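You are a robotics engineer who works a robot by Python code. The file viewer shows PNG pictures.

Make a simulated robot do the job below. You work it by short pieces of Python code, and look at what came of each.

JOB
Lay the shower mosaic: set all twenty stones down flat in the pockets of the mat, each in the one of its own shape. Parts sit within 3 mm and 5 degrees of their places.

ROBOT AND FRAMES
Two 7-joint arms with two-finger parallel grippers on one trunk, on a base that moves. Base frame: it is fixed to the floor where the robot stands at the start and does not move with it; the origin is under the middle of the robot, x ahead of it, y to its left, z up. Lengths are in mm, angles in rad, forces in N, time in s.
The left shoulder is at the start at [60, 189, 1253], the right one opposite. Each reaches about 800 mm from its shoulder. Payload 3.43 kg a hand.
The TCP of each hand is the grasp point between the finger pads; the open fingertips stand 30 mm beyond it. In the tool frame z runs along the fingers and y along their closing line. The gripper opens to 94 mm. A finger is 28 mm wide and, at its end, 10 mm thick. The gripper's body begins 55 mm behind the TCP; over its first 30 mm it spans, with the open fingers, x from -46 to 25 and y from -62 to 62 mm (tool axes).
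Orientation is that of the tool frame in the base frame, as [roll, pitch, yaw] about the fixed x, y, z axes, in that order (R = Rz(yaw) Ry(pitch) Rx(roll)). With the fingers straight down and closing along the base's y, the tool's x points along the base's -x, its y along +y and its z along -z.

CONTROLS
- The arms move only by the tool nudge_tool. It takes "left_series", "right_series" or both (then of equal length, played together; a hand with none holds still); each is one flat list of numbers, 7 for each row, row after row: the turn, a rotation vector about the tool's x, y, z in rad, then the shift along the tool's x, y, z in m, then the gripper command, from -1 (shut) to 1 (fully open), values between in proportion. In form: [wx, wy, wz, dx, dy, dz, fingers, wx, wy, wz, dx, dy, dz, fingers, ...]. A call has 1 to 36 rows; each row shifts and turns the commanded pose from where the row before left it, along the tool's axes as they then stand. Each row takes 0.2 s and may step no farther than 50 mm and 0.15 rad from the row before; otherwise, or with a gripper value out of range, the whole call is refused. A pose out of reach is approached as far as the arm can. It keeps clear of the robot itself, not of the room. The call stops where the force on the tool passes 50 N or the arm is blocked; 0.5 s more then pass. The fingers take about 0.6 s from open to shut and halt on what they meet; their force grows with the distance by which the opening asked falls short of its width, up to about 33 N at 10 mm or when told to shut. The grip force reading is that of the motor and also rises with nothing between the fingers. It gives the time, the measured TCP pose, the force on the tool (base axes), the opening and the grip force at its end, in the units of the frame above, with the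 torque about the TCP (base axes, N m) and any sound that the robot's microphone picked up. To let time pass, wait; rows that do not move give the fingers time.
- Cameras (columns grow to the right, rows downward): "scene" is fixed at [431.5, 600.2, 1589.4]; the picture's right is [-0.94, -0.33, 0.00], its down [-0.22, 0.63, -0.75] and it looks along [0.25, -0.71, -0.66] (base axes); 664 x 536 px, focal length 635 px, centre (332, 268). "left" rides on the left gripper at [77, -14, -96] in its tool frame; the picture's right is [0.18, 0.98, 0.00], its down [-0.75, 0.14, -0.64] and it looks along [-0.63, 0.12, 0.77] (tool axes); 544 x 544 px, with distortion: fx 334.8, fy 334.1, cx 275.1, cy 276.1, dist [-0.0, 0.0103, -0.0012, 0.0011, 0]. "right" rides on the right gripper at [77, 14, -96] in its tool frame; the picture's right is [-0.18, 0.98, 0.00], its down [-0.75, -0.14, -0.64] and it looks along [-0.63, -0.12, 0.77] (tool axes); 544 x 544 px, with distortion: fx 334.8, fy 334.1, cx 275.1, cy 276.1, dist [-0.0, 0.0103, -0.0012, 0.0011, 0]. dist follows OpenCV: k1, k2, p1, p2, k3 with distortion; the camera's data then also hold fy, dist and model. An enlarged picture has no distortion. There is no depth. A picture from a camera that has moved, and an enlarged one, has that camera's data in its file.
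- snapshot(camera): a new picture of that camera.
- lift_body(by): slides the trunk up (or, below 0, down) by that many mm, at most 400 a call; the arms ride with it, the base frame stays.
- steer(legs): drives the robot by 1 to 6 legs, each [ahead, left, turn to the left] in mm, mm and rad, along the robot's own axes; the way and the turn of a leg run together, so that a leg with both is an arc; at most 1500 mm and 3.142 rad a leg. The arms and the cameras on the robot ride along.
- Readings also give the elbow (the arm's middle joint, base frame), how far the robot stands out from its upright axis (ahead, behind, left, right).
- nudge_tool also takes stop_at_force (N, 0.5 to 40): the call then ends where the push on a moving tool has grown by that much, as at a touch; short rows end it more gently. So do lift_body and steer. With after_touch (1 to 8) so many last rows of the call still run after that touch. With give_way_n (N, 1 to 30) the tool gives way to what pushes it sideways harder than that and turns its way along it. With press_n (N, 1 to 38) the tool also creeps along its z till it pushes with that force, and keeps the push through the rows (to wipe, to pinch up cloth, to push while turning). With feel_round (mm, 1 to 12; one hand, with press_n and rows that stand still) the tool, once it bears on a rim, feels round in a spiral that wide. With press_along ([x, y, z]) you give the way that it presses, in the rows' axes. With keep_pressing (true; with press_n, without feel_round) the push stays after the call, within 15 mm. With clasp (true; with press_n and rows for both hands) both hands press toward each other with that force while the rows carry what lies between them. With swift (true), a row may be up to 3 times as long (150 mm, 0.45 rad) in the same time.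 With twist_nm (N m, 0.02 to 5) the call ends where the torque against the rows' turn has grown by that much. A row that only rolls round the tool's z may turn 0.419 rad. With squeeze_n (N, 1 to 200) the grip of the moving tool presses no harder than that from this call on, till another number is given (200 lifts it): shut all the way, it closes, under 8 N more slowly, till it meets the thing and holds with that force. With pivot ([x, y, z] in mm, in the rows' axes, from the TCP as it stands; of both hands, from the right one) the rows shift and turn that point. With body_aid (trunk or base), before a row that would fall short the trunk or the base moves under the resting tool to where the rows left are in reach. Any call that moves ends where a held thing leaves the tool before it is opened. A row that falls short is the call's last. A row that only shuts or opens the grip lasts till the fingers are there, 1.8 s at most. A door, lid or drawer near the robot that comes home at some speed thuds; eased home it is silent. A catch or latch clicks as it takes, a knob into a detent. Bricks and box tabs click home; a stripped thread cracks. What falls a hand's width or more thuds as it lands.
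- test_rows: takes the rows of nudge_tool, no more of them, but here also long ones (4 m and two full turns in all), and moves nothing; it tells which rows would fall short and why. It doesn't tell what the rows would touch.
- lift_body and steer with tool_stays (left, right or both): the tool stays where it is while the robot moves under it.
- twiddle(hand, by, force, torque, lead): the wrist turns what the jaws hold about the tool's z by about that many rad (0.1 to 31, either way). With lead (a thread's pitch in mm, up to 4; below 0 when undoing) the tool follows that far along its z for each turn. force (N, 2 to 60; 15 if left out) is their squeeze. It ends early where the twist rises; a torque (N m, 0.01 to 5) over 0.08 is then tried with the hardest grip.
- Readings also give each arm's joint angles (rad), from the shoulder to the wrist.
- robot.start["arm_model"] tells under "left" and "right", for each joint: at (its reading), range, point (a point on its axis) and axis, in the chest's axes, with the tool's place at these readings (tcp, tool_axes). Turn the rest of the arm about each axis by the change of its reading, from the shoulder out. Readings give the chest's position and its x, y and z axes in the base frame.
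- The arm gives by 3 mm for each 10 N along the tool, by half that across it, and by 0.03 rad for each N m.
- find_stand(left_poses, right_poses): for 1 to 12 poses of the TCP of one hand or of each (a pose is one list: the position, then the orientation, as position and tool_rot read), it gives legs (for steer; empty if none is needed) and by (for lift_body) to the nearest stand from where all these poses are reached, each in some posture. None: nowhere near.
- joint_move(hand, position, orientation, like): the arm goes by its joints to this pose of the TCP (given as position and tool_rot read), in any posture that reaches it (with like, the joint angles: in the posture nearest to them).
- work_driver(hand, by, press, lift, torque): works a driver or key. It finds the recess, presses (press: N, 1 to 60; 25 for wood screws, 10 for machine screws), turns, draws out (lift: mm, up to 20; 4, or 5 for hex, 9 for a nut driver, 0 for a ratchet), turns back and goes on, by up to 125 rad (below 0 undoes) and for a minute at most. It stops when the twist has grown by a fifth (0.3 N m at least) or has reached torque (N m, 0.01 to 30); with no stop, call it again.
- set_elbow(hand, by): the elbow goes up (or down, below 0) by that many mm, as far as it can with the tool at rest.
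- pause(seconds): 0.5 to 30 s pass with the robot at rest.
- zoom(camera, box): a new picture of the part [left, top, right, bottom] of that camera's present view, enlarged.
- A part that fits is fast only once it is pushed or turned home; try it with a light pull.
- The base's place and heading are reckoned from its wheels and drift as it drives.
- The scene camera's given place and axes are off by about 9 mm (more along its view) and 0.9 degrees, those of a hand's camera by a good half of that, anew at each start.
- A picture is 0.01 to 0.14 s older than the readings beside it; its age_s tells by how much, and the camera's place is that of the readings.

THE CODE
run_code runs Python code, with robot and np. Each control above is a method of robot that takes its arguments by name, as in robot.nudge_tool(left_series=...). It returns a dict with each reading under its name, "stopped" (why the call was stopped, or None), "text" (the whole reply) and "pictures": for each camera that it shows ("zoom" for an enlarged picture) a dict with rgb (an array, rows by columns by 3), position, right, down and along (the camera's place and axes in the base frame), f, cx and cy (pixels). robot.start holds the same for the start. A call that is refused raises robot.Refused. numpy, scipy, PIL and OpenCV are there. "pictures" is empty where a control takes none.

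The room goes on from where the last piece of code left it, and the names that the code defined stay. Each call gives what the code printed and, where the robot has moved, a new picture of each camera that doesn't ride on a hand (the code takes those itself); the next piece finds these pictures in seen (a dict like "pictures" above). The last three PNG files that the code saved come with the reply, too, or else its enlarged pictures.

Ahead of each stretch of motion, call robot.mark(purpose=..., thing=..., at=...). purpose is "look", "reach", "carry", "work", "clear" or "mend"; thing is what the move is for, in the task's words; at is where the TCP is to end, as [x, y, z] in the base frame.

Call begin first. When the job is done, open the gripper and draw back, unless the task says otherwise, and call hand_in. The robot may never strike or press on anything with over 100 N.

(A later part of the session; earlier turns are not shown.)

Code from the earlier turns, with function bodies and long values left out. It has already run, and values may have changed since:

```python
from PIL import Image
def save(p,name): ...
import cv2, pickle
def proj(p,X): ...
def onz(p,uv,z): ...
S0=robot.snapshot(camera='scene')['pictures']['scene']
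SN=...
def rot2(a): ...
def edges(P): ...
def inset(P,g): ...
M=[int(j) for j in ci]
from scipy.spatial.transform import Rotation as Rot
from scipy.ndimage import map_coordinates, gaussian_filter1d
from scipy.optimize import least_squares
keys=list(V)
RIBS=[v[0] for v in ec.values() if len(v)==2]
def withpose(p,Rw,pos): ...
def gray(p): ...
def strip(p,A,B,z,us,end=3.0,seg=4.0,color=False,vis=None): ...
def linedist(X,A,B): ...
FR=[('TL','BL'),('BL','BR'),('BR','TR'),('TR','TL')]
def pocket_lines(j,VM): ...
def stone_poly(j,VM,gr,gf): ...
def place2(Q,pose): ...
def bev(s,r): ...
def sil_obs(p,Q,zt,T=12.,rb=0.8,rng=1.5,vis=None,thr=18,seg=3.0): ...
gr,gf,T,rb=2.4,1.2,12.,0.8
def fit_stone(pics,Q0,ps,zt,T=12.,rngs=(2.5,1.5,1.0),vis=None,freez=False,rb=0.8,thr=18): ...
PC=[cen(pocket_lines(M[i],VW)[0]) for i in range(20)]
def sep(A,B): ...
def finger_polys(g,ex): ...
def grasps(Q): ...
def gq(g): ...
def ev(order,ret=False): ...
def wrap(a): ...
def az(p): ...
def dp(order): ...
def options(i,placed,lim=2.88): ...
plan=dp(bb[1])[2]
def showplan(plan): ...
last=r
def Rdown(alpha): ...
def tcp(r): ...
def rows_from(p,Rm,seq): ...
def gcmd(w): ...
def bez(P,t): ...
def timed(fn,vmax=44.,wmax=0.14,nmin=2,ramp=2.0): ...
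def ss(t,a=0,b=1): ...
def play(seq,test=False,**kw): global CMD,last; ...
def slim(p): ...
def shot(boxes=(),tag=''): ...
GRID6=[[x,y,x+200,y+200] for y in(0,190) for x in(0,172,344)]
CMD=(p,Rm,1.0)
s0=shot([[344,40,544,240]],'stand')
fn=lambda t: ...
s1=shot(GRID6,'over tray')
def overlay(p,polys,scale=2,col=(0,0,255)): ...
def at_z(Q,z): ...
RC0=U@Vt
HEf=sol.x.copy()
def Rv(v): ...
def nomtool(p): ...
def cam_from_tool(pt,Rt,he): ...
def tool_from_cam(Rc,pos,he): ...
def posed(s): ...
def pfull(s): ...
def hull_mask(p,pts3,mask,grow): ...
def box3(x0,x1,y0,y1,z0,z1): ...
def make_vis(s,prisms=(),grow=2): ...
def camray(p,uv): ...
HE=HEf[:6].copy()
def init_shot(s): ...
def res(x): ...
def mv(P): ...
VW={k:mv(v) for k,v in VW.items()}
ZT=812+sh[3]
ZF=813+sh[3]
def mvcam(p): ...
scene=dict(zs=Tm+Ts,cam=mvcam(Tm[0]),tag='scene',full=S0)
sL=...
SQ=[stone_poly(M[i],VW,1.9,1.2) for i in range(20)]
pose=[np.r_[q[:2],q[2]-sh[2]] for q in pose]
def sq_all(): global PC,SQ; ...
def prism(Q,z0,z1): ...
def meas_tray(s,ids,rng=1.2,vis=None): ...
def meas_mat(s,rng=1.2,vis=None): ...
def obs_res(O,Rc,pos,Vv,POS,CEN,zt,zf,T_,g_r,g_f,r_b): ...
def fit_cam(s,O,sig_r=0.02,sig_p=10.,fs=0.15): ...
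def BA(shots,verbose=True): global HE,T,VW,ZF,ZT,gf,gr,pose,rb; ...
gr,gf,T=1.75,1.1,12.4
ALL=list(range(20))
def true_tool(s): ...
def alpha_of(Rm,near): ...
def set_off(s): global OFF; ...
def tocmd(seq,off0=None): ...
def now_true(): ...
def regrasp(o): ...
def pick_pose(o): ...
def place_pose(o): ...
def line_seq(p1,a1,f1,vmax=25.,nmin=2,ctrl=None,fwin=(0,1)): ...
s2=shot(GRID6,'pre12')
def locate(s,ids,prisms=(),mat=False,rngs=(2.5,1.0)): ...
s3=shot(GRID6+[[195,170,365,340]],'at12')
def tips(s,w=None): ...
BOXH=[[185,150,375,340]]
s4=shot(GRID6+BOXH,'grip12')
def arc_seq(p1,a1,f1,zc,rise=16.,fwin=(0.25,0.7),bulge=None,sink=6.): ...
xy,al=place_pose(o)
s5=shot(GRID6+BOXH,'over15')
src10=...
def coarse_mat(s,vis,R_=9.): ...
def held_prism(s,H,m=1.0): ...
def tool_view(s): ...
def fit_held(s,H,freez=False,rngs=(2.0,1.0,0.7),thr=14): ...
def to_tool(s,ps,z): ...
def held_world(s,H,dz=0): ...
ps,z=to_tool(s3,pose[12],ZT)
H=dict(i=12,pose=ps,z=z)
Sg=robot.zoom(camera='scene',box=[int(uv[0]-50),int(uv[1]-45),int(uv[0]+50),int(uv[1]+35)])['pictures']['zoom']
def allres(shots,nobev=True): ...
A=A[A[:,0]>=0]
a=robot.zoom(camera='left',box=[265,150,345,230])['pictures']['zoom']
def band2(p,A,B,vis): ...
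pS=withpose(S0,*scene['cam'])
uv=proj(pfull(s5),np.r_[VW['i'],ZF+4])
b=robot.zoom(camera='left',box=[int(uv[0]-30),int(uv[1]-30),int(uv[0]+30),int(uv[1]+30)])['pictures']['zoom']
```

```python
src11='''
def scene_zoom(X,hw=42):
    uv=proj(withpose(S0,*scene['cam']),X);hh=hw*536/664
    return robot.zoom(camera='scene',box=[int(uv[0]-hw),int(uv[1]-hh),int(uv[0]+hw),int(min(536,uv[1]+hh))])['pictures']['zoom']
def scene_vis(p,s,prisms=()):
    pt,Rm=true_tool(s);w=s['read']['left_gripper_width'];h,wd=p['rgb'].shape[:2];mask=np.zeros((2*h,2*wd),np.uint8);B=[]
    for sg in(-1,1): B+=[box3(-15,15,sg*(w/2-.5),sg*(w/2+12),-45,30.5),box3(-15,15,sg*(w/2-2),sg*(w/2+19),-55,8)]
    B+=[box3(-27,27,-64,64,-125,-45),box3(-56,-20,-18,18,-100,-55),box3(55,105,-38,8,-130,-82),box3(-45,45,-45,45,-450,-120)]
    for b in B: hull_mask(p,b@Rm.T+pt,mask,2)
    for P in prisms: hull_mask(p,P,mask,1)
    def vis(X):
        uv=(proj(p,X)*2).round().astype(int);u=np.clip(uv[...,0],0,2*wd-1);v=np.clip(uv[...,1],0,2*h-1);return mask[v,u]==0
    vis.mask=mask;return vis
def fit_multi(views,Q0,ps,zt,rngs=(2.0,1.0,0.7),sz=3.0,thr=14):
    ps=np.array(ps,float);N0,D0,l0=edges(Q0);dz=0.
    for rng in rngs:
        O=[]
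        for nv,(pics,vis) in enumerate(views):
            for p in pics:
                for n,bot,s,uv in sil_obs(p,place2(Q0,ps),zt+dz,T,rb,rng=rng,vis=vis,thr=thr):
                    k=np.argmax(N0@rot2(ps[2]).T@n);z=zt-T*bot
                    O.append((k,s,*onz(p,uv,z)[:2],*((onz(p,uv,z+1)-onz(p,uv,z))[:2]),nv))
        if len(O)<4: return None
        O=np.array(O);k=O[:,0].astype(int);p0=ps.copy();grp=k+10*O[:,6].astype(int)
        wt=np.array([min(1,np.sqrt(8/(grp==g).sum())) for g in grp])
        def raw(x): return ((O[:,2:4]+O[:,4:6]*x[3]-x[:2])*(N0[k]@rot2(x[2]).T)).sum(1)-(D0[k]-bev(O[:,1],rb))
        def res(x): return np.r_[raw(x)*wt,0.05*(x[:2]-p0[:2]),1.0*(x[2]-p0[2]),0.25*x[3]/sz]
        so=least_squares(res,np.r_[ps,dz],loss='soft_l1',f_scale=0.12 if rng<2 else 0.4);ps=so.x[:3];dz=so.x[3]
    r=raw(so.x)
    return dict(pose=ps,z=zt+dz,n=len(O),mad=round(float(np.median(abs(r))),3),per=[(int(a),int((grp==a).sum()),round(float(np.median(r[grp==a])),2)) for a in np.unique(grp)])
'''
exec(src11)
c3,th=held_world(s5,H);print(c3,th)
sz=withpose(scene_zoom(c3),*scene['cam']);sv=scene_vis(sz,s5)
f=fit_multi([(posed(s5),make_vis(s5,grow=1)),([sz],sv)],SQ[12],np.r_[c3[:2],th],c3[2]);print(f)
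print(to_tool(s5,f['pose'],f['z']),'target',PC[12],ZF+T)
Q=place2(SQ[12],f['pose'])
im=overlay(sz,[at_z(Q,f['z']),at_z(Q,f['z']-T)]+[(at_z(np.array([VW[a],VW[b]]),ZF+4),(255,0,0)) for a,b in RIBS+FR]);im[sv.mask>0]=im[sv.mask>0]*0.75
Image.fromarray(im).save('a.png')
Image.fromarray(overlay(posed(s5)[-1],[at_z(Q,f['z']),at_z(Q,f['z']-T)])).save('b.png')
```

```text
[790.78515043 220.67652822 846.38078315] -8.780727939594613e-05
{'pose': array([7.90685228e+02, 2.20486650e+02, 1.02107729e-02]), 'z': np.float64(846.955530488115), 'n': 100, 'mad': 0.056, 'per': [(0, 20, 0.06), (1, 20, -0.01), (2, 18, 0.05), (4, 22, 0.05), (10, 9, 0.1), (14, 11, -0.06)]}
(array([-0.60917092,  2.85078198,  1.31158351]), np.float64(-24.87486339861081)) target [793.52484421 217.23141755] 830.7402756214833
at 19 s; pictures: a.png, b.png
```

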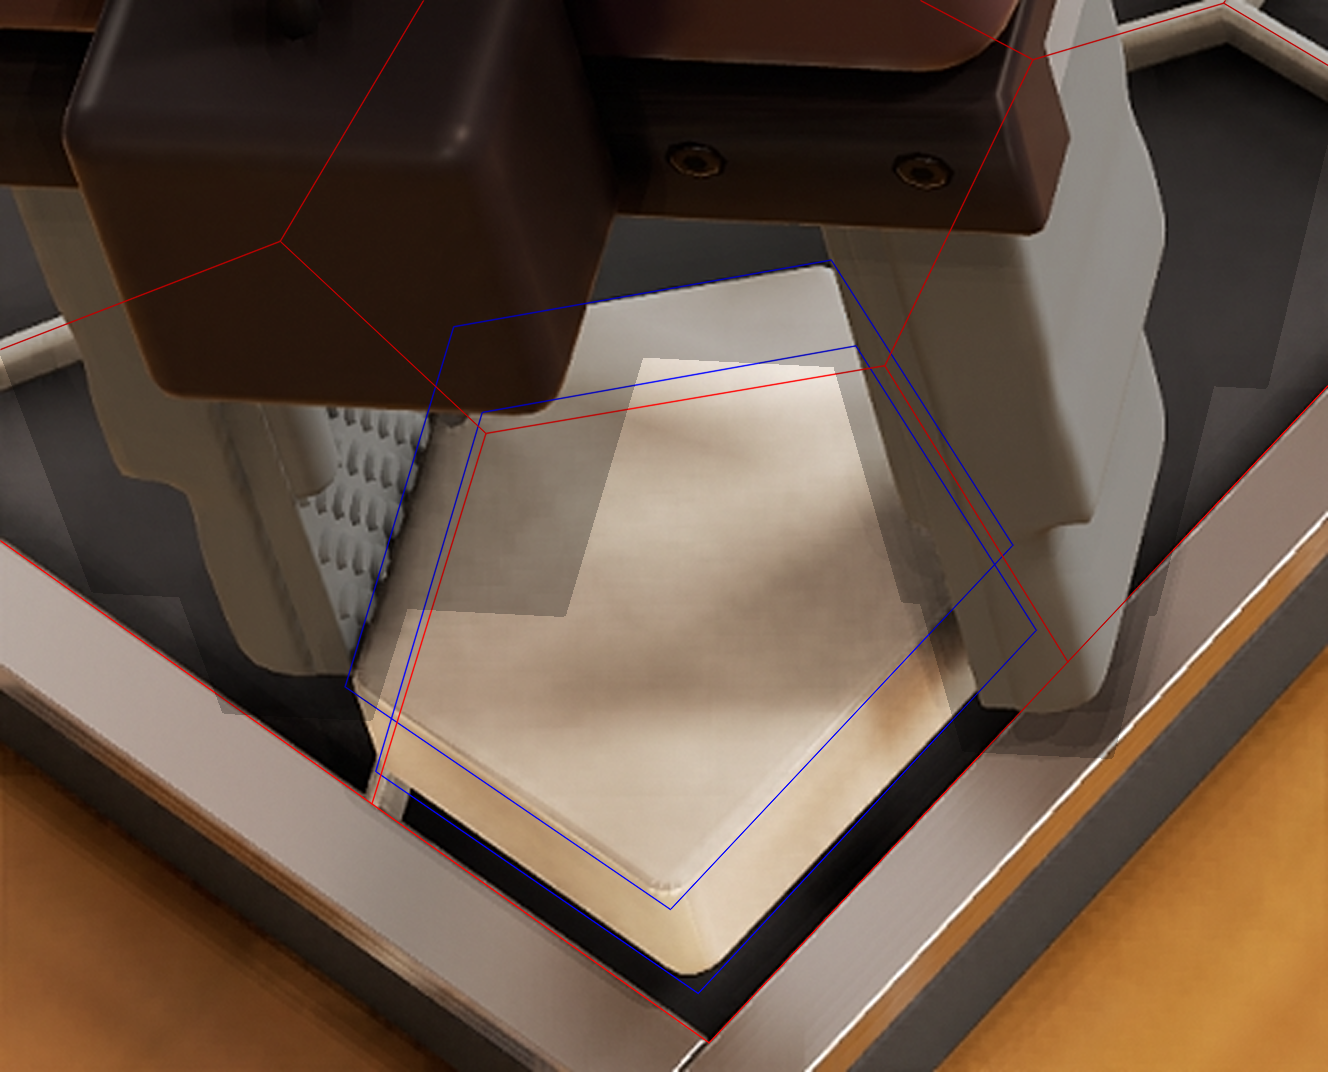

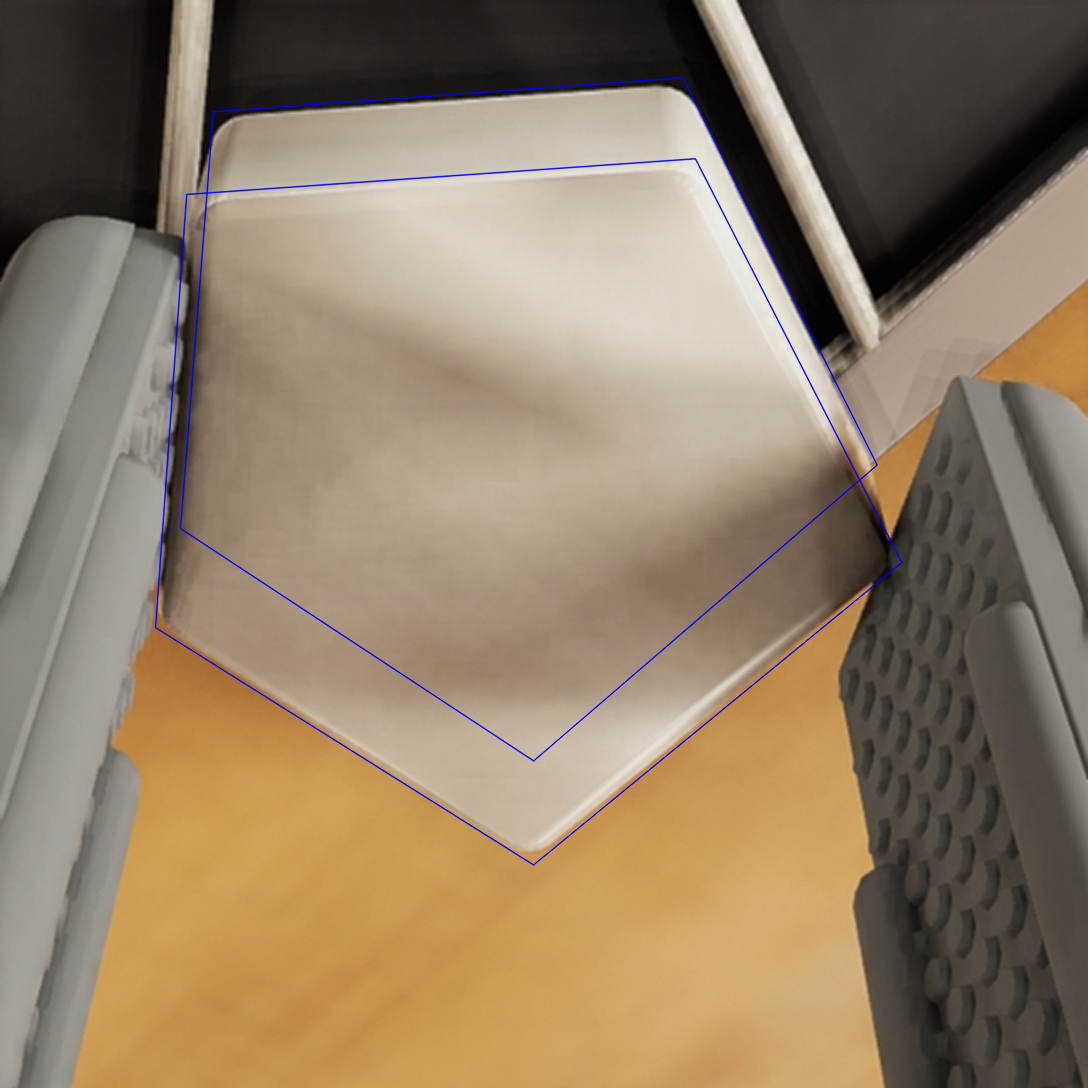

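```python
src12='''
def tool_goal(H,ztop):
    """true tool pose that puts the held stone over its pocket"""
    a=-H['pose'][2];Rm=Rdown(a);c=np.r_[H['pose'][:2],H['z']]*[1,-1,-1]
    return np.r_[PC[H['i']],ztop]-Rm@c,a
PLACED={}
def placed_prisms(m=1.0): return [prism(place2(inset(SQ[i],-m),PLACED[i]),ZF+T+m,ZF) for i in PLACED]
def clearance(i,ps):
    pts,N,D,l,isf=pocket_lines(M[i],VW);Q=place2(SQ[i],ps)
    return ((D-np.where(isf,0.3,1.2))-(Q@N.T).max(0))[l>6]
def look_mat(H,tag,coarse=False,fitz=True,pic=None):
    s=shot(GRID6+BOXH,tag);init_shot(s)
    if not coarse: s['cam']=(KOFF[1]@s['cam'][0].T).T,s['cam'][1]+KOFF[0]
    def vis(): return make_vis(s,[held_prism(s,H)]+placed_prisms())
    if coarse: print('coarse',coarse_mat(s,vis(),5.))
    for rng in(2.0,1.0,1.0):
        s['O']=meas_mat(s,rng,vis());m,x=fit_cam(s,s['O'],0.004,3,0.12*rng)
    Rn,pn=cam_from_tool(*nomtool(s['full']),HE);KOFF[:]=[s['cam'][1]-pn,s['cam'][0].T@Rn]
    print('mat n',len(s['O']),'mad %.3f'%m,'vs kin',Rot.from_matrix(KOFF[1]).as_rotvec().round(4),KOFF[0].round(2))
    s['kin']=True;s['wt']=150/0.05;set_off(s)
    c3,th=held_world(s,H);sz=withpose(scene_zoom(c3),*scene['cam']);s['sz']=sz;sv=scene_vis(sz,s,[])
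    f=fit_multi([(posed(s),make_vis(s,grow=1)),([sz],sv)],SQ[H['i']],np.r_[c3[:2],th],c3[2],sz=0.7 if fitz else 0.01);s['f']=f
    ps,z=to_tool(s,f['pose'],f['z']);print('held',f['n'],f['mad'],f['per'],'in tool',ps.round(3),round(z,2),'was',H['pose'].round(3),round(H['z'],2))
    i=H['i'];print('STONE off',(f['pose'][:2]-PC[i]).round(2),'deg %.2f'%np.degrees(wrap(f['pose'][2])),'bottom above floor %.2f'%(f['z']-T-ZF),'clear',clearance(i,f['pose']).round(2))
    s['H']=dict(i=i,pose=ps,z=z)
    if pic:
        Q=place2(SQ[i],f['pose']);L_=[at_z(Q,f['z']),at_z(Q,f['z']-T)]+[(at_z(np.array([VW[a],VW[b]]),ZF+4.2),(255,0,0)) for a,b in RIBS+FR]
        a=overlay(posed(s)[-1],L_,1.5);b=overlay(sz,L_,1.5);im=np.zeros((816,816+996,3),np.uint8);im[:,:816]=a;im[:804,816:]=b
        Image.fromarray(im).save(pic)
    return s
'''
exec(src12)
Rn,pn=cam_from_tool(*nomtool(s5['full']),HE);KOFF=[s5['cam'][1]-pn,s5['cam'][0].T@Rn]
H['pose'],H['z']=to_tool(s5,f['pose'],f['z']);set_off(s5)
pg,ag=tool_goal(H,ZF+6.5+T);p0,R0=now_true();ag=al+wrap(ag-al);print(pg,ag)
seq=line_seq(pg,ag,CMD[2],vmax=6,ctrl=[np.r_[pg[:2],p0[2]-2]])
r=play(tocmd(seq+[seq[-1]]));print(r['left_joint angles'])
s6=look_mat(H,'low15',pic='a.png')
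```

```text
true tool [788.1  219.11 871.83] tilt [-0.0002  0.0011] off [0.26 4.04 1.32] [-0.0005  0.0068  0.0005]
[790.92544355 215.91188607 862.11513902] 4.971601799572558
t 20.6 n 6 stopped None pos [792.6 214.5 859.9] err [ 1.9  2.6 -0.9] [0.0002 0.0002 0.001 ] F [0.4, -1.1, -0.5] w 51.7 19.4 chest [250.4, 37.8, 1249.3]
[2.066, 0.932, 0.658, 1.194, 0.003, 0.353, 1.257]
shot 6 low15 cam in tool [ 77.18 -13.48 -97.94] cam in cmd [ 75.15 -16.11 -97.01]
mat n 64 mad 0.028 vs kin [-0.0046 -0.0007 -0.0001] [0.31 1.21 0.47]
true tool [791.38 215.58 861.96] tilt [ 0.0092 -0.0018] off [0.71 3.71 1.17] [-0.0023 -0.0023  0.0019]
held 92 0.168 [(0, 12, 0.89), (1, 20, -0.08), (2, 18, 0.24), (4, 22, 0.06), (10, 9, 0.04), (14, 11, 0.06)] in tool [-0.632  2.751  1.317] -24.6 was [-0.609  2.851  1.312] -24.87
STONE off [ 0.57 -0.38] deg 0.36 bottom above floor 6.64 clear [ 1.24  0.59 -0.03  0.1   0.87]
at 21 s; pictures: scene, a.png
```

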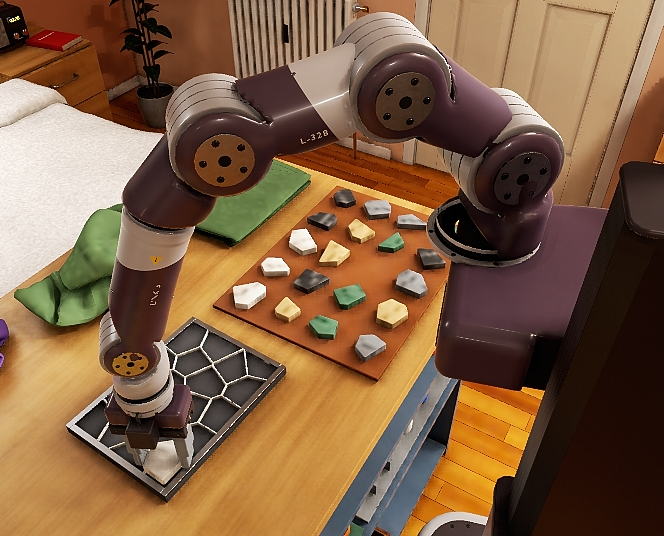

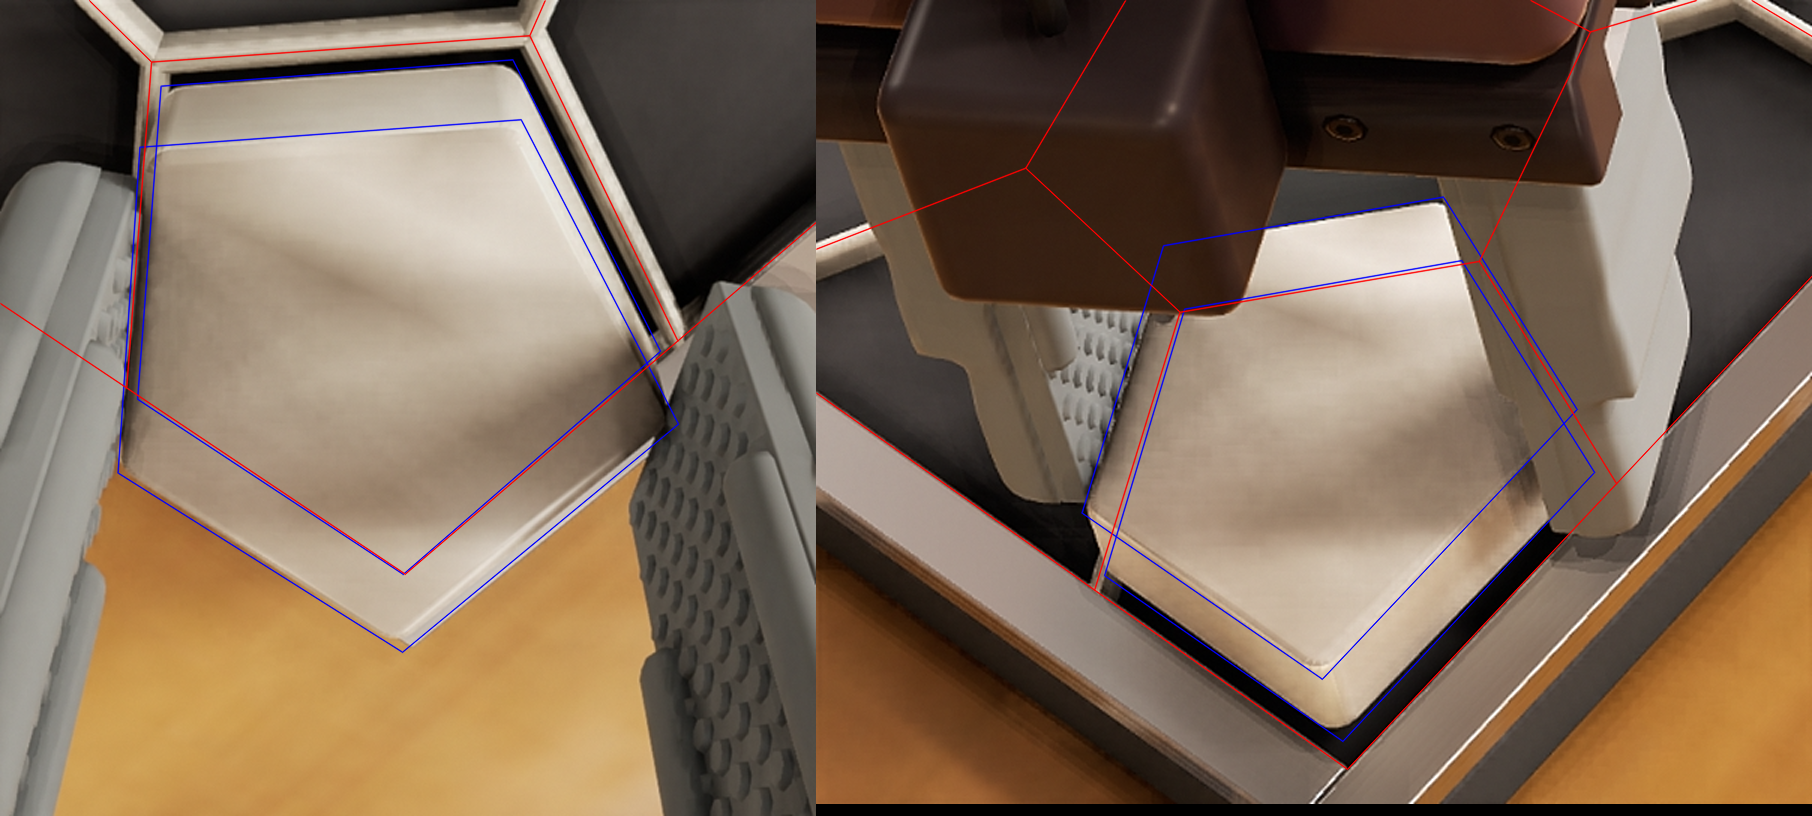

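```python
src13='''
def stone_state(s,H):
    c,th=held_world(s,H,-T);return c[:2]-PC[H['i']],wrap(th),c[2]-ZF
def insert_seq(s,H,zend,gain=1.0,step=2.0):
    d,th,zb=stone_state(s,H);print('from',d.round(2),'deg %.2f'%np.degrees(th),'zb %.2f'%zb)
    c,_=held_world(s,H);p,Rm=true_tool(s);Rz=Rv([0,0,-th*gain])
    dp=(Rz@(p-c)+c-p)-np.r_[d*gain,0];q=CMD[0]+dp;Rq=Rz@CMD[1];n=max(2,int(np.ceil((zb-zend-0.6)/step)))
    return [(q-[0,0,0.6],Rq,CMD[2])]+[(q-[0,0,0.6+(zb-zend-0.6)*(k+1)/n],Rq,CMD[2]) for k in range(n)]
'''
exec(src13)
seq=insert_seq(s6,H,-0.5)
r=play(seq+[seq[-1]],stop_at_force=5);print(r['text'])
s7=look_mat(H,'in15',pic='a.png');print(stone_state(s7,H))
```

```text
from [ 0.8 -0.4] deg 0.08 zb 6.37
t 22.0 n 6 stopped None pos [790.8 214.9 854.2] err [0.9 2.6 0.3] [0.0002 0.0002 0.0025] F [0.0, 0.0, 0.7] w 51.7 20.0 chest [250.4, 37.8, 1249.4]
time_s: 22.0
left_position: [790.8, 214.9, 854.2]
left_tool_rot: [-3.135, -0.001, -1.311]
left_contact_force: [0.0, 0.0, 0.7]
left_wrist_torque: [-0.01, 0.03, 0.02]
left_gripper_width: 51.7
left_finger_force: 20.0
left_joint angles: [2.07, 0.948, 0.658, 1.183, 0.003, 0.346, 1.255]
left_elbow: [684.6, 145.1, 1301.6]
right_position: [51.5, -322.7, 1058.8]
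right_tool_rot: [3.141, 0.001, 1.645]
right_contact_force: [0.3, 0.2, 0.3]
right_wrist_torque: [-0.02, 0.01, 0.02]
right_gripper_width: 93.9
right_finger_force: 0.1
right_joint angles: [0.133, 0.33, 0.284, 2.215, 0.002, 0.312, -0.134]
right_elbow: [54.4, -208.2, 1509.9]
left joints allow a turn about the tool's z of: [4.189, -1.745]
trunk travel left (down, up): [-825.0, 165.0]
robot x, y, heading: [250.8, 41.2, -1.493]
stands out: [390.0, 259.0, 604.0, 287.0]
chest position: [250.4, 37.8, 1249.4]
chest axes: [[0.0735, -0.9973, 0.0003], [0.9973, 0.0735, -0.0012], [0.0012, 0.0004, 1.0]]
shot 7 in15 cam in tool [ 76.35 -16.18 -98.32] cam in cmd [ 74.03 -17.96 -98.56]
mat n 58 mad 0.133 vs kin [ 0.0427 -0.0161 -0.0053] [-3.77 -6.41 -1.17]
true tool [789.3  214.14 857.91] tilt [0.0221 0.0451] off [-0.57  1.87  3.99] [ 0.0447 -0.0153 -0.0007]
held 102 0.113 [(0, 22, -0.04), (1, 20, 0.03), (2, 18, 0.26), (4, 22, 0.42), (10, 9, 0.68), (14, 11, -0.03)] in tool [-0.849  3.573  1.305] -24.74 was [-0.609  2.851  1.312] -24.87
STONE off [-0.44 -0.25] deg -0.48 bottom above floor 2.62 clear [0.24 0.07 0.53 1.05 0.89]
(array([-0.78654553, -0.06401413]), np.float64(-0.0021084417507379882), np.float64(2.462340229970323))
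at 22 s; pictures: scene, a.png
```

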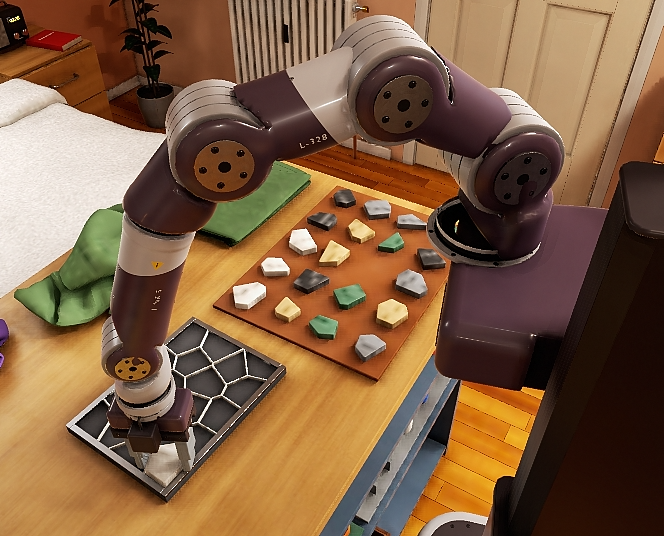

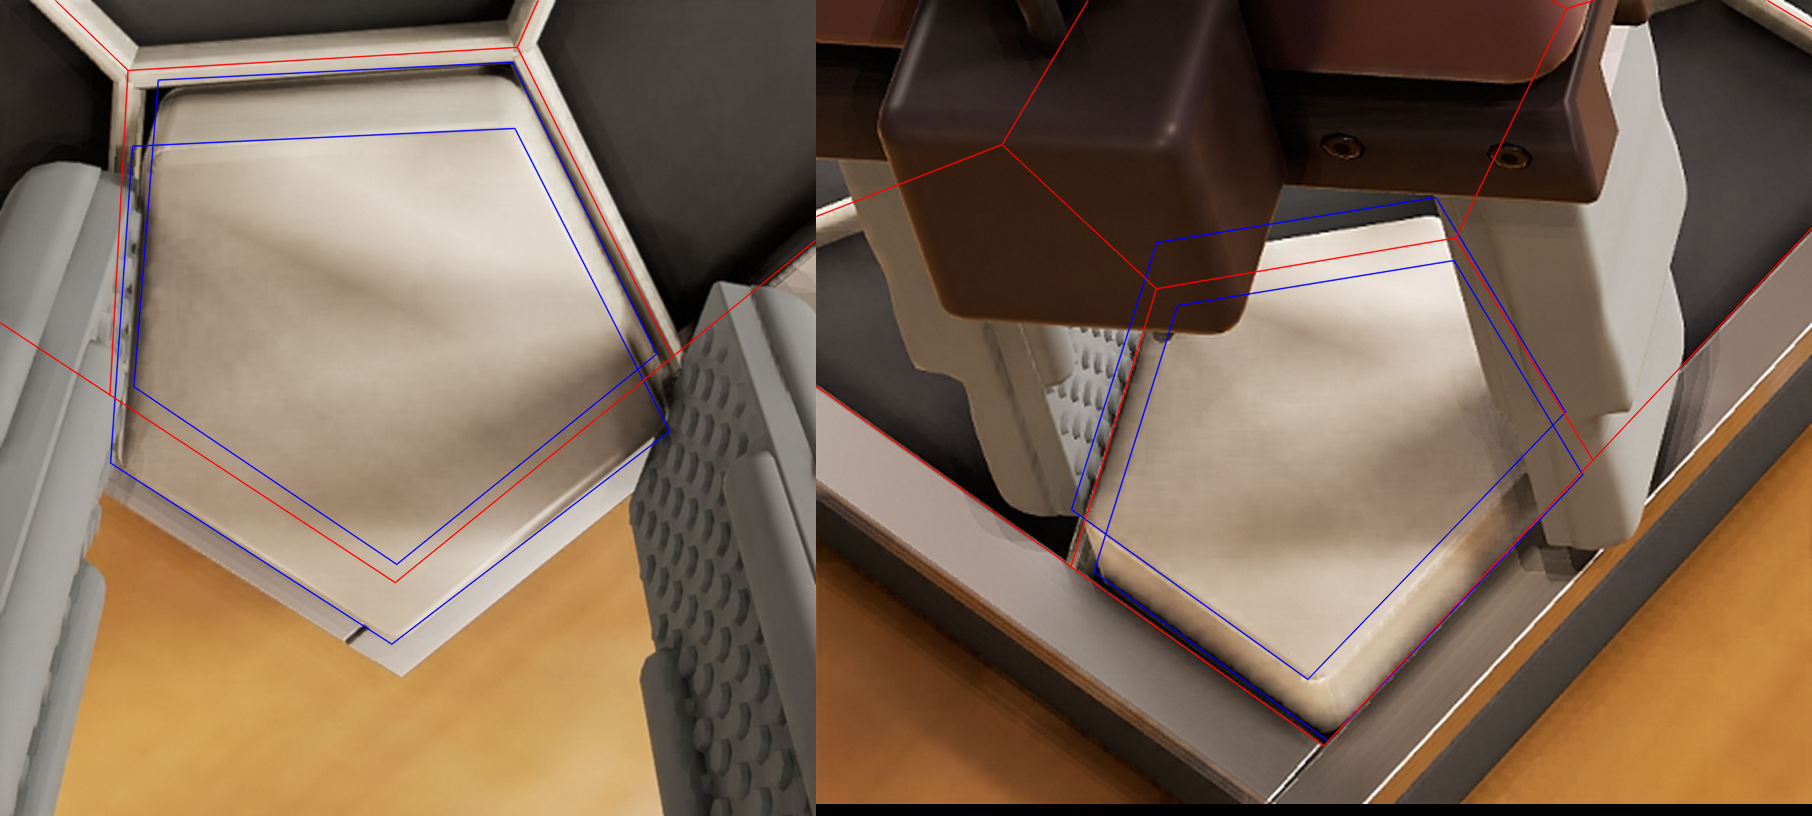

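```python
src14='''
def fit_cam2(s,O,prior,sig_r=0.0025,sig_p=1.5,fs=0.12,sig=0.12):
    """camera fit with a fixed prior; the turn is taken about the camera"""
    Rc0,p0=prior;Vv=np.array([VW[k] for k in keys]);POS=np.array(pose);CEN=np.array(PC)
    grp=(O[:,0]+1)*10000+O[:,1]*100+O[:,2];_,inv,cnt=np.unique(grp,return_inverse=True,return_counts=True);wt=np.minimum(1,np.sqrt(4/cnt[inv]))
    wt=wt*np.where((O[:,0]<0)&(O[:,3]>3),0.6,1)
    x=np.r_[Rot.from_matrix(s['cam'][0].T@Rc0).as_rotvec(),s['cam'][1]-p0];Pw=np.diag([1/sig_r]*3+[1/sig_p]*3)
    def f(x):
        r,t=obs_res(O,Rc0@Rv(x[:3]).T,p0+x[3:],Vv,POS,CEN,ZT,ZF,T,gr,gf,rb);return r*np.minimum(1,200/t)
    for it in range(25):
        r=f(x);c=fs*max(1,4*0.7**it);w=wt/np.sqrt(1+(r/c)**2)/sig
        J=np.stack([(f(x+np.eye(6)[k]*1e-5)-r)/1e-5 for k in range(6)],1)*w[:,None]
        dx=-np.linalg.solve(J.T@J+Pw@Pw,J.T@(r*w)+Pw@Pw@x);x=x+dx
    s['cam']=(Rc0@Rv(x[:3]).T,p0+x[3:]);return np.median(abs(f(x))),x
def kincam(s): return cam_from_tool(*nomtool(s['full']),HE)
def reg_mat(s,H,coarse=False,off=np.zeros(3),verbose=True):
    Rn,pn=kincam(s);s['cam']=(Rn,pn+off)
    def vis(): return make_vis(s,([held_prism(s,H)] if H else [])+placed_prisms())
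    if coarse:
        b=coarse_mat(s,vis(),5.)
        if verbose: print('coarse',b)
    for rng in(2.0,1.0,0.7):
        s['O']=meas_mat(s,rng,vis());m,x=fit_cam2(s,s['O'],(Rn,pn))
    if verbose: print('mat n',len(s['O']),'ribs',int((s['O'][:,3]<3).sum()),'mad %.3f'%m,'vs kin',x[:3].round(4),x[3:].round(2))
    s['kin']=True;s['wt']=150/0.06;return x
def edge_report(s):
    O=s['O'];r,t=obs_res(O,*s['cam'],np.array([VW[k] for k in keys]),np.array(pose),np.array(PC),ZT,ZF,T,gr,gf,rb)
    g=O[:,1]*100+O[:,2];print([(keys[int(a//100)]+'-'+keys[int(a%100)],int((g==a).sum()),round(float(np.median(r[g==a])),2)) for a in np.unique(g)])
'''
exec(src14)
for s in(s5,s6,s7):
    reg_mat(s,H);edge_report(s);print(stone_state(s,H),true_tool(s)[1][:2,2])
Image.fromarray(overlay(pfull(s7),[at_z(np.array([VW[a],VW[b]]),ZF+4) for a,b in RIBS+FR])).save('a.png')
```

```text
mat n 88 ribs 58 mad 0.052 vs kin [ 0.     -0.0007  0.0016] [-1.22  0.42 -0.03]
[('TL-BL', 12, 0.05), ('BL-BR', 18, 0.05), ('z-E', 3, -0.04), ('A-B', 4, -0.03), ('B-l', 8, -0.0), ('B-C', 7, -0.06), ('C-k', 1, -0.1), ('D-j', 11, 0.1), ('D-C', 7, -0.03), ('E-D', 6, 0.06), ('F-i', 7, -0.07), ('F-E', 4, -0.0)]
(array([-2.9059521 ,  3.23817508]), np.float64(0.010024499716003277), np.float64(16.282866645967943)) [0.00127387 0.00070211]
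mat n 61 ribs 44 mad 0.037 vs kin [-0.0003 -0.0003 -0.0004] [0.33 0.63 0.4 ]
[('TL-BL', 10, 0.18), ('BL-BR', 7, 0.08), ('z-E', 5, -0.01), ('A-B', 6, -0.0), ('B-l', 8, -0.0), ('B-C', 7, -0.04), ('E-D', 6, 0.04), ('F-i', 7, 0.03), ('F-E', 4, 0.0), ('G-F', 1, 0.03)]
(array([ 0.79503468, -0.42169571]), np.float64(0.0011345270102083305), np.float64(6.612502283555841)) [0.00874829 0.00252245]
mat n 59 ribs 43 mad 0.038 vs kin [-0.0008  0.0001 -0.0012] [-1.49 -0.76 -0.66]
[('TL-BL', 8, 0.14), ('BL-BR', 8, 0.14), ('z-E', 4, -0.0), ('A-B', 6, -0.02), ('B-l', 8, 0.0), ('B-C', 7, -0.04), ('E-D', 6, 0.05), ('F-i', 7, 0.02), ('F-E', 4, -0.0), ('G-F', 1, 0.05)]
(array([-0.84191434, -0.02985877]), np.float64(0.0015663937809762274), np.float64(0.2844572706555937)) [0.00586458 0.00173599]
at 22 s; pictures: a.png
```

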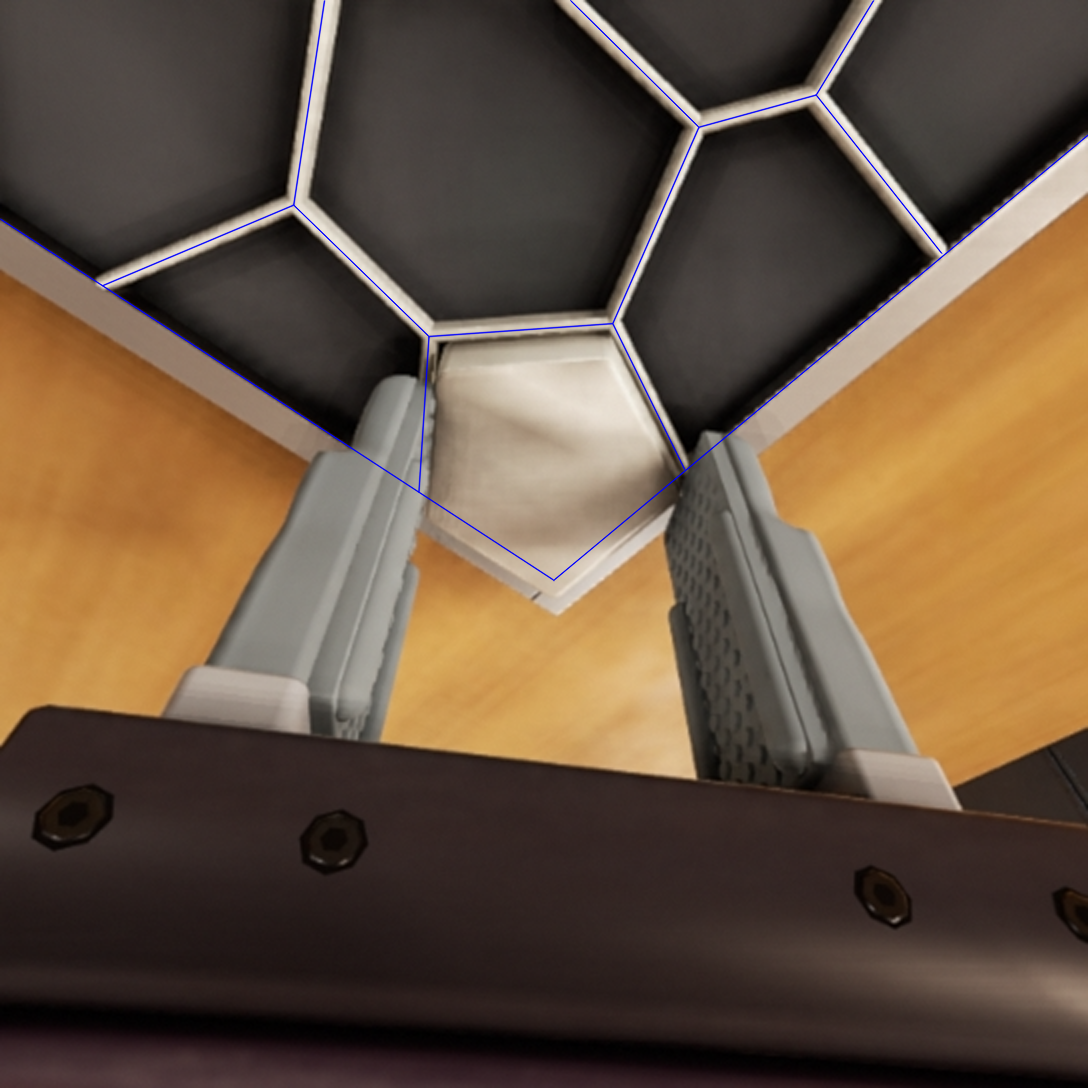

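```python
src15='''
ROFF=Rv([-0.001,0.004,0.0])
OFFS={'tray':np.array([0.8,2.8,2.0]),'mat':np.array([0.0,3.8,1.5])}
def use_off(kind):
    global OFF
    OFF=(OFFS[kind].copy(),ROFF)
def reg_tray(s,ids,prisms=(),verbose=True):
    Rn,pn=kincam(s);s['cam']=(Rn,pn)
    for rng in(3.0,1.5,0.8):
        s['O']=meas_tray(s,ids,rng,make_vis(s,prisms))
        if len(s['O'])<8: print('few edges',len(s['O']));return
        m,x=fit_cam2(s,s['O'],(Rn,pn),sig_p=0.9,sig=0.2)
    if verbose: print('tray n',len(s['O']),'stones',np.unique(s['O'][:,0]).astype(int).tolist(),'mad %.3f'%m,'vs kin',x[:3].round(4),x[3:].round(2))
    s['kin']=True;s['wt']=200/0.08
def name(i): return SN[i]+' stone'
def fl(v): return [round(float(x),1) for x in v]
def release_rows(w):
    f=gcmd(w+6);return [(CMD[0],CMD[1],(gcmd(w+1))),(CMD[0],CMD[1],f),(CMD[0],CMD[1],f)]
def release_and_reach(o,done):
    """open, rise and go to just above the next stone"""
    global CMD
    if done is not None:
        use_off('mat');p=now_true()[0]
        robot.mark(purpose='clear',thing=name(done),at=fl(p))
        r=play(release_rows(last['left_gripper_width']))
        if r['stopped']: return None
    use_off('tray');xy,al,w=pick_pose(o)
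    seq=tocmd(arc_seq(np.r_[xy,ZT+30+13],al,gcmd(w+7.5),888,fwin=(0.25,0.75)))
    t=play(seq,test=True)
    if 'every row' not in t: print(t);return None
    robot.mark(purpose='reach',thing=name(o['i']),at=fl([*xy,ZT+24]))
    r=play(seq+[seq[-1]])
    if r['stopped']: return None
    return pre_look(o)
def pre_look(o):
    i=o['i'];s=shot(GRID6+BOXH,'pre%d'%i);reg_tray(s,ONTRAY)
    p,Rm=true_tool(s);OFFS['tray']=0.5*OFFS['tray']+0.5*(p-CMD[0]);xy,al,w=pick_pose(o)
    f=fit_stone(posed(s),SQ[i],pose[i],ZT,T,rngs=(1.5,0.8),vis=make_vis(s,grow=1),rb=rb,thr=14);s['f']=f
    print('tool',p.round(1),'to go',(xy-p[:2]).round(2),'deg %.2f'%np.degrees(wrap(al-alpha_of(Rm,al))),'tilt',Rm[:2,2].round(4),'| own fit',(f['pose']-pose[i]).round(3),f['per'])
    return s
def grip(o,s,g=6.0,pic=None):
    global H
    i=o['i'];xy,al,w=pick_pose(o);p,Rm=true_tool(s);d=np.r_[xy,ZT+30-g]-p;Rz=Rv([0,0,wrap(al-alpha_of(Rm,al))])
    q0=CMD[0];Rq=Rz@CMD[1];f0=CMD[2];f1=gcmd(w-7.5)
    seq=[(q0+d*[a,a,b],Rq,f0) for a,b in((0.7,0.15),(1,0.5),(1,0.82),(1,1))]+[(q0+d,Rq,f) for f in(f0,gcmd(w+1),f1,f1,f1)]
    r=play(seq)
    if r['stopped']: return None
    ONTRAY.remove(i);return grip_look(o,s,pic)
def grip_look(o,s,pic=None):
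    global H
    i=o['i'];s2=shot(GRID6+BOXH,'grip%d'%i);Rn,pn=kincam(s2);s2['cam']=(Rn,pn)
    reg_tray(s2,ONTRAY,[prism(place2(inset(SQ[i],-2),pose[i]),ZT+1,ZT-T)])
    ps,z=to_tool(s2,pose[i],ZT);H=dict(i=i,pose=ps,z=z);f=fit_held(s2,H,rngs=(3.0,1.5,0.8))
    print('w model %.1f'%pick_pose(o)[2],'grip depth %.2f'%(30+z),'expected',ps.round(3),'fit',f['pose'].round(3),f['n'],round(f['mad'],3),f['per'])
    H['pose']=f['pose'];s2['H']=dict(H)
    if pic:
        t=tool_view(s2);Q=place2(SQ[i],H['pose']);Image.fromarray(overlay(posed(t)[-1],[at_z(Q,z),at_z(Q,z-T)],1.5)).save(pic)
    return s2
'''
exec(src15)
ONTRAY=[i for i in ALL if i!=12]
d,th,zb=stone_state(s7,H);PLACED[12]=np.r_[PC[12]+d,th]
BA([scene,s1,s0,s2,s3,s5,s6,s7])
o=plan[1];sp=release_and_reach(o,12)
save(scene_zoom(np.r_[PC[12],ZF+6],30),'a.png')
Image.fromarray(overlay(pfull(sp),[at_z(place2(SQ[i],pose[i]),ZT) for i in ONTRAY])).save('b.png')
```

```text
scene 1879 mad 0.063 
  over tray 554 mad 0.050 (array([ 0.0008, -0.0007,  0.001 ]), array([-0.04,  0.24,  0.22]))
  stand 153 mad 0.089 (array([ 0.0006,  0.0019, -0.0004]), array([0.49, 0.08, 0.06]))
  pre12 313 mad 0.058 (array([-0.001 , -0.0004, -0.0004]), array([-0.52, -0.02,  0.31]))
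  at12 259 mad 0.035 (array([-0.0002, -0.0005, -0.0012]), array([ 0.05, -0.24, -0.12]))
  over15 88 mad 0.036 (array([ 0.0012, -0.0004,  0.0019]), array([-0.55,  0.25, -0.07]))
  low15 61 mad 0.014 (array([-0.0002,  0.0001, -0.0004]), array([0.99, 0.59, 0.32]))
  in15 59 mad 0.022 (array([-0.0012, -0.    , -0.0007]), array([-0.86, -0.72, -0.73]))
ZT ZF T gr gf rb [824.452 817.553  13.095   1.871   1.078   1.219] [2.042 2.047 0.135 0.026 0.039 0.13 ]
HE [ 8.80000e-03 -1.00000e-03 -4.00000e-03  7.44231e+01 -1.43294e+01
 -8.92952e+01] [9.0000e-04 1.0000e-03 1.9000e-03 4.6720e-01 4.1760e-01 1.9973e+00]
mat [181.71 247.73 181.69 247.73]
t 23.0 n 3 stopped None pos [790.7 215.1 852.4] err [ 0.8  2.8 -1.5] [0.0001 0.0043 0.0025] F [0.3, -0.3, 0.7] w 57.4 0.0 chest [250.3, 37.8, 1249.3]
t 26.9 n 14 stopped None pos [ 661.9 -175.6  866.1] err [1.  3.7 0.6] [ 0.0019  0.0077 -0.0006] F [0.6, -0.2, -0.1] w 52.9 0.1 chest [251.0, 35.2, 1251.7]
shot 8 pre11 cam in tool [ 75.71 -14.69 -97.79] cam in cmd [ 72.17 -13.02 -98.7 ]
tray n 283 stones [1, 5, 6, 7, 10, 11, 15, 16] mad 0.103 vs kin [-0.0001 -0.0006 -0.0008] [ 0.29 -0.48 -0.43]
tool [ 663.4 -174.9  867.3] to go [-1.66 -1.62] deg 0.02 tilt [-0.0032  0.0015] | own fit [-0.269  0.234  0.002] [(0, 26, 0.31), (1, 22, -0.0), (2, 6, 0.0), (3, 23, 0.04), (4, 9, 0.01)]
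at 27 s; pictures: scene, a.png, b.png
```

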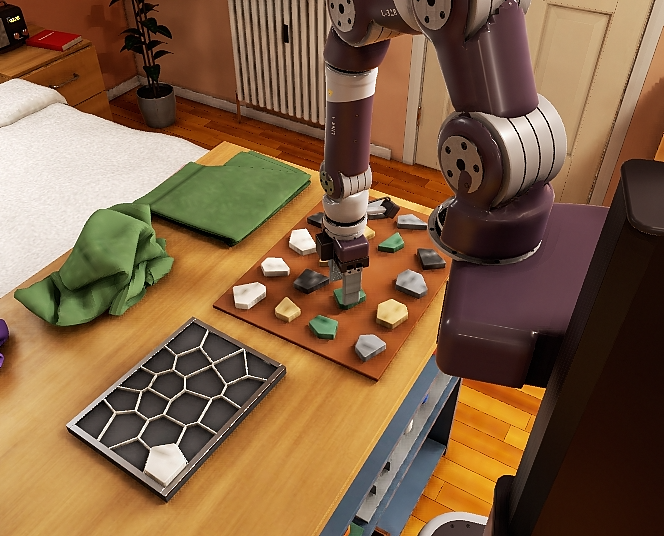

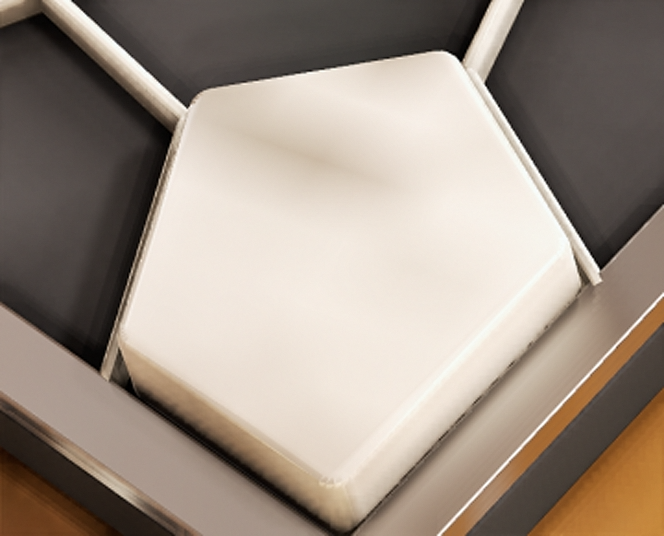

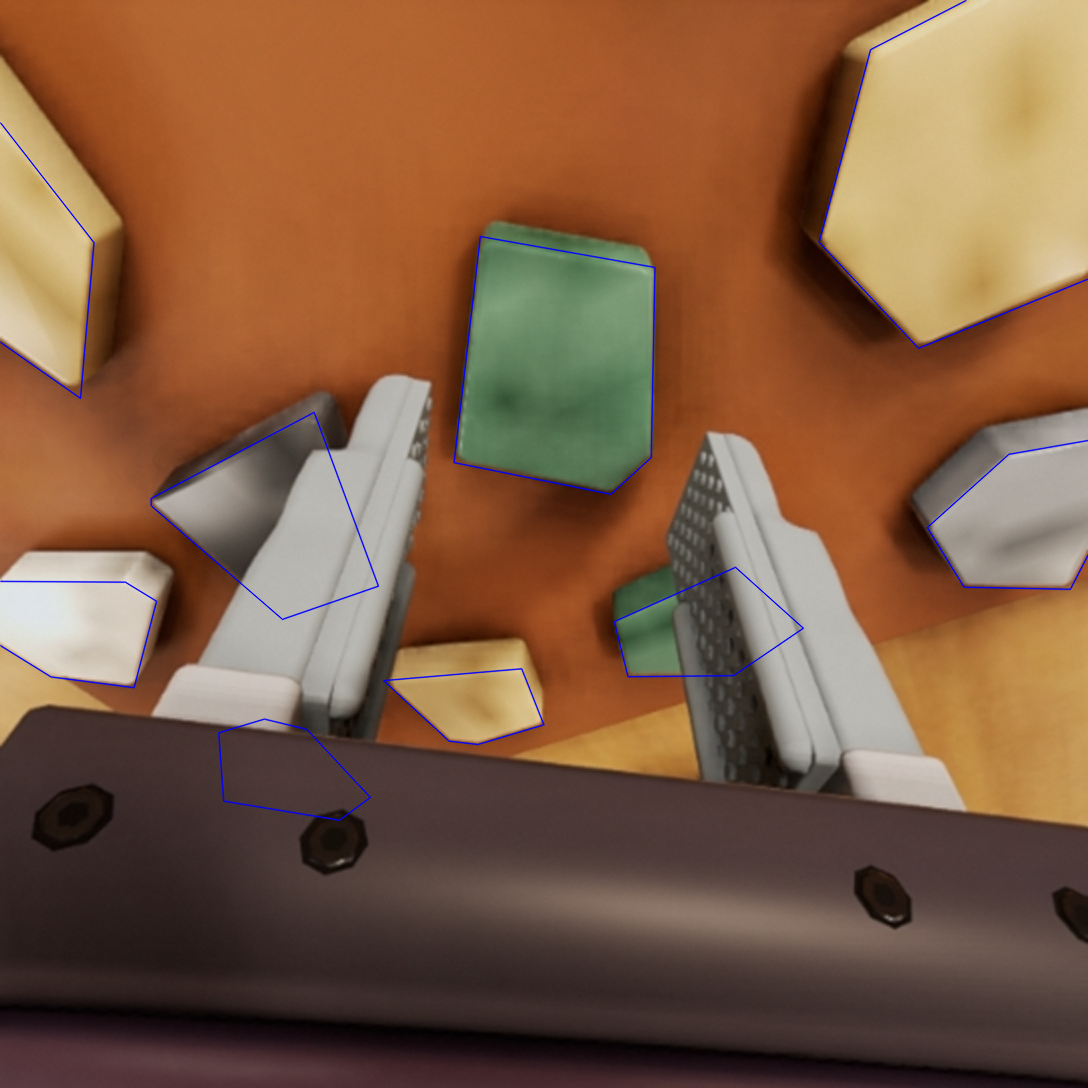

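```python
sg_=grip(o,sp,pic='a.png')
```

```text
t 29.5 n 9 stopped None pos [ 661.7 -177.7  846.3] err [ 2.4  3.2 -0.3] [-0.0021  0.0044 -0.0019] F [0.3, -0.2, 0.6] w 44.2 19.6 chest [252.3, 36.3, 1252.6]
shot 9 grip11 cam in tool [ 74.9  -14.12 -98.22] cam in cmd [ 70.54 -13.14 -98.23]
tray n 125 stones [1, 5, 6, 7, 10, 15, 16] mad 0.098 vs kin [-0.001  -0.0024  0.0017] [-1.04 -0.42 -0.63]
w model 44.4 grip depth 6.51 expected [11.029  1.839 -1.305] fit [11.192  1.911 -1.312] 58 0.069 [(0, 9, 0.42), (1, 22, 0.05), (2, 2, 0.06), (3, 16, 0.04), (4, 9, 0.25)]
at 30 s; pictures: scene, a.png
```

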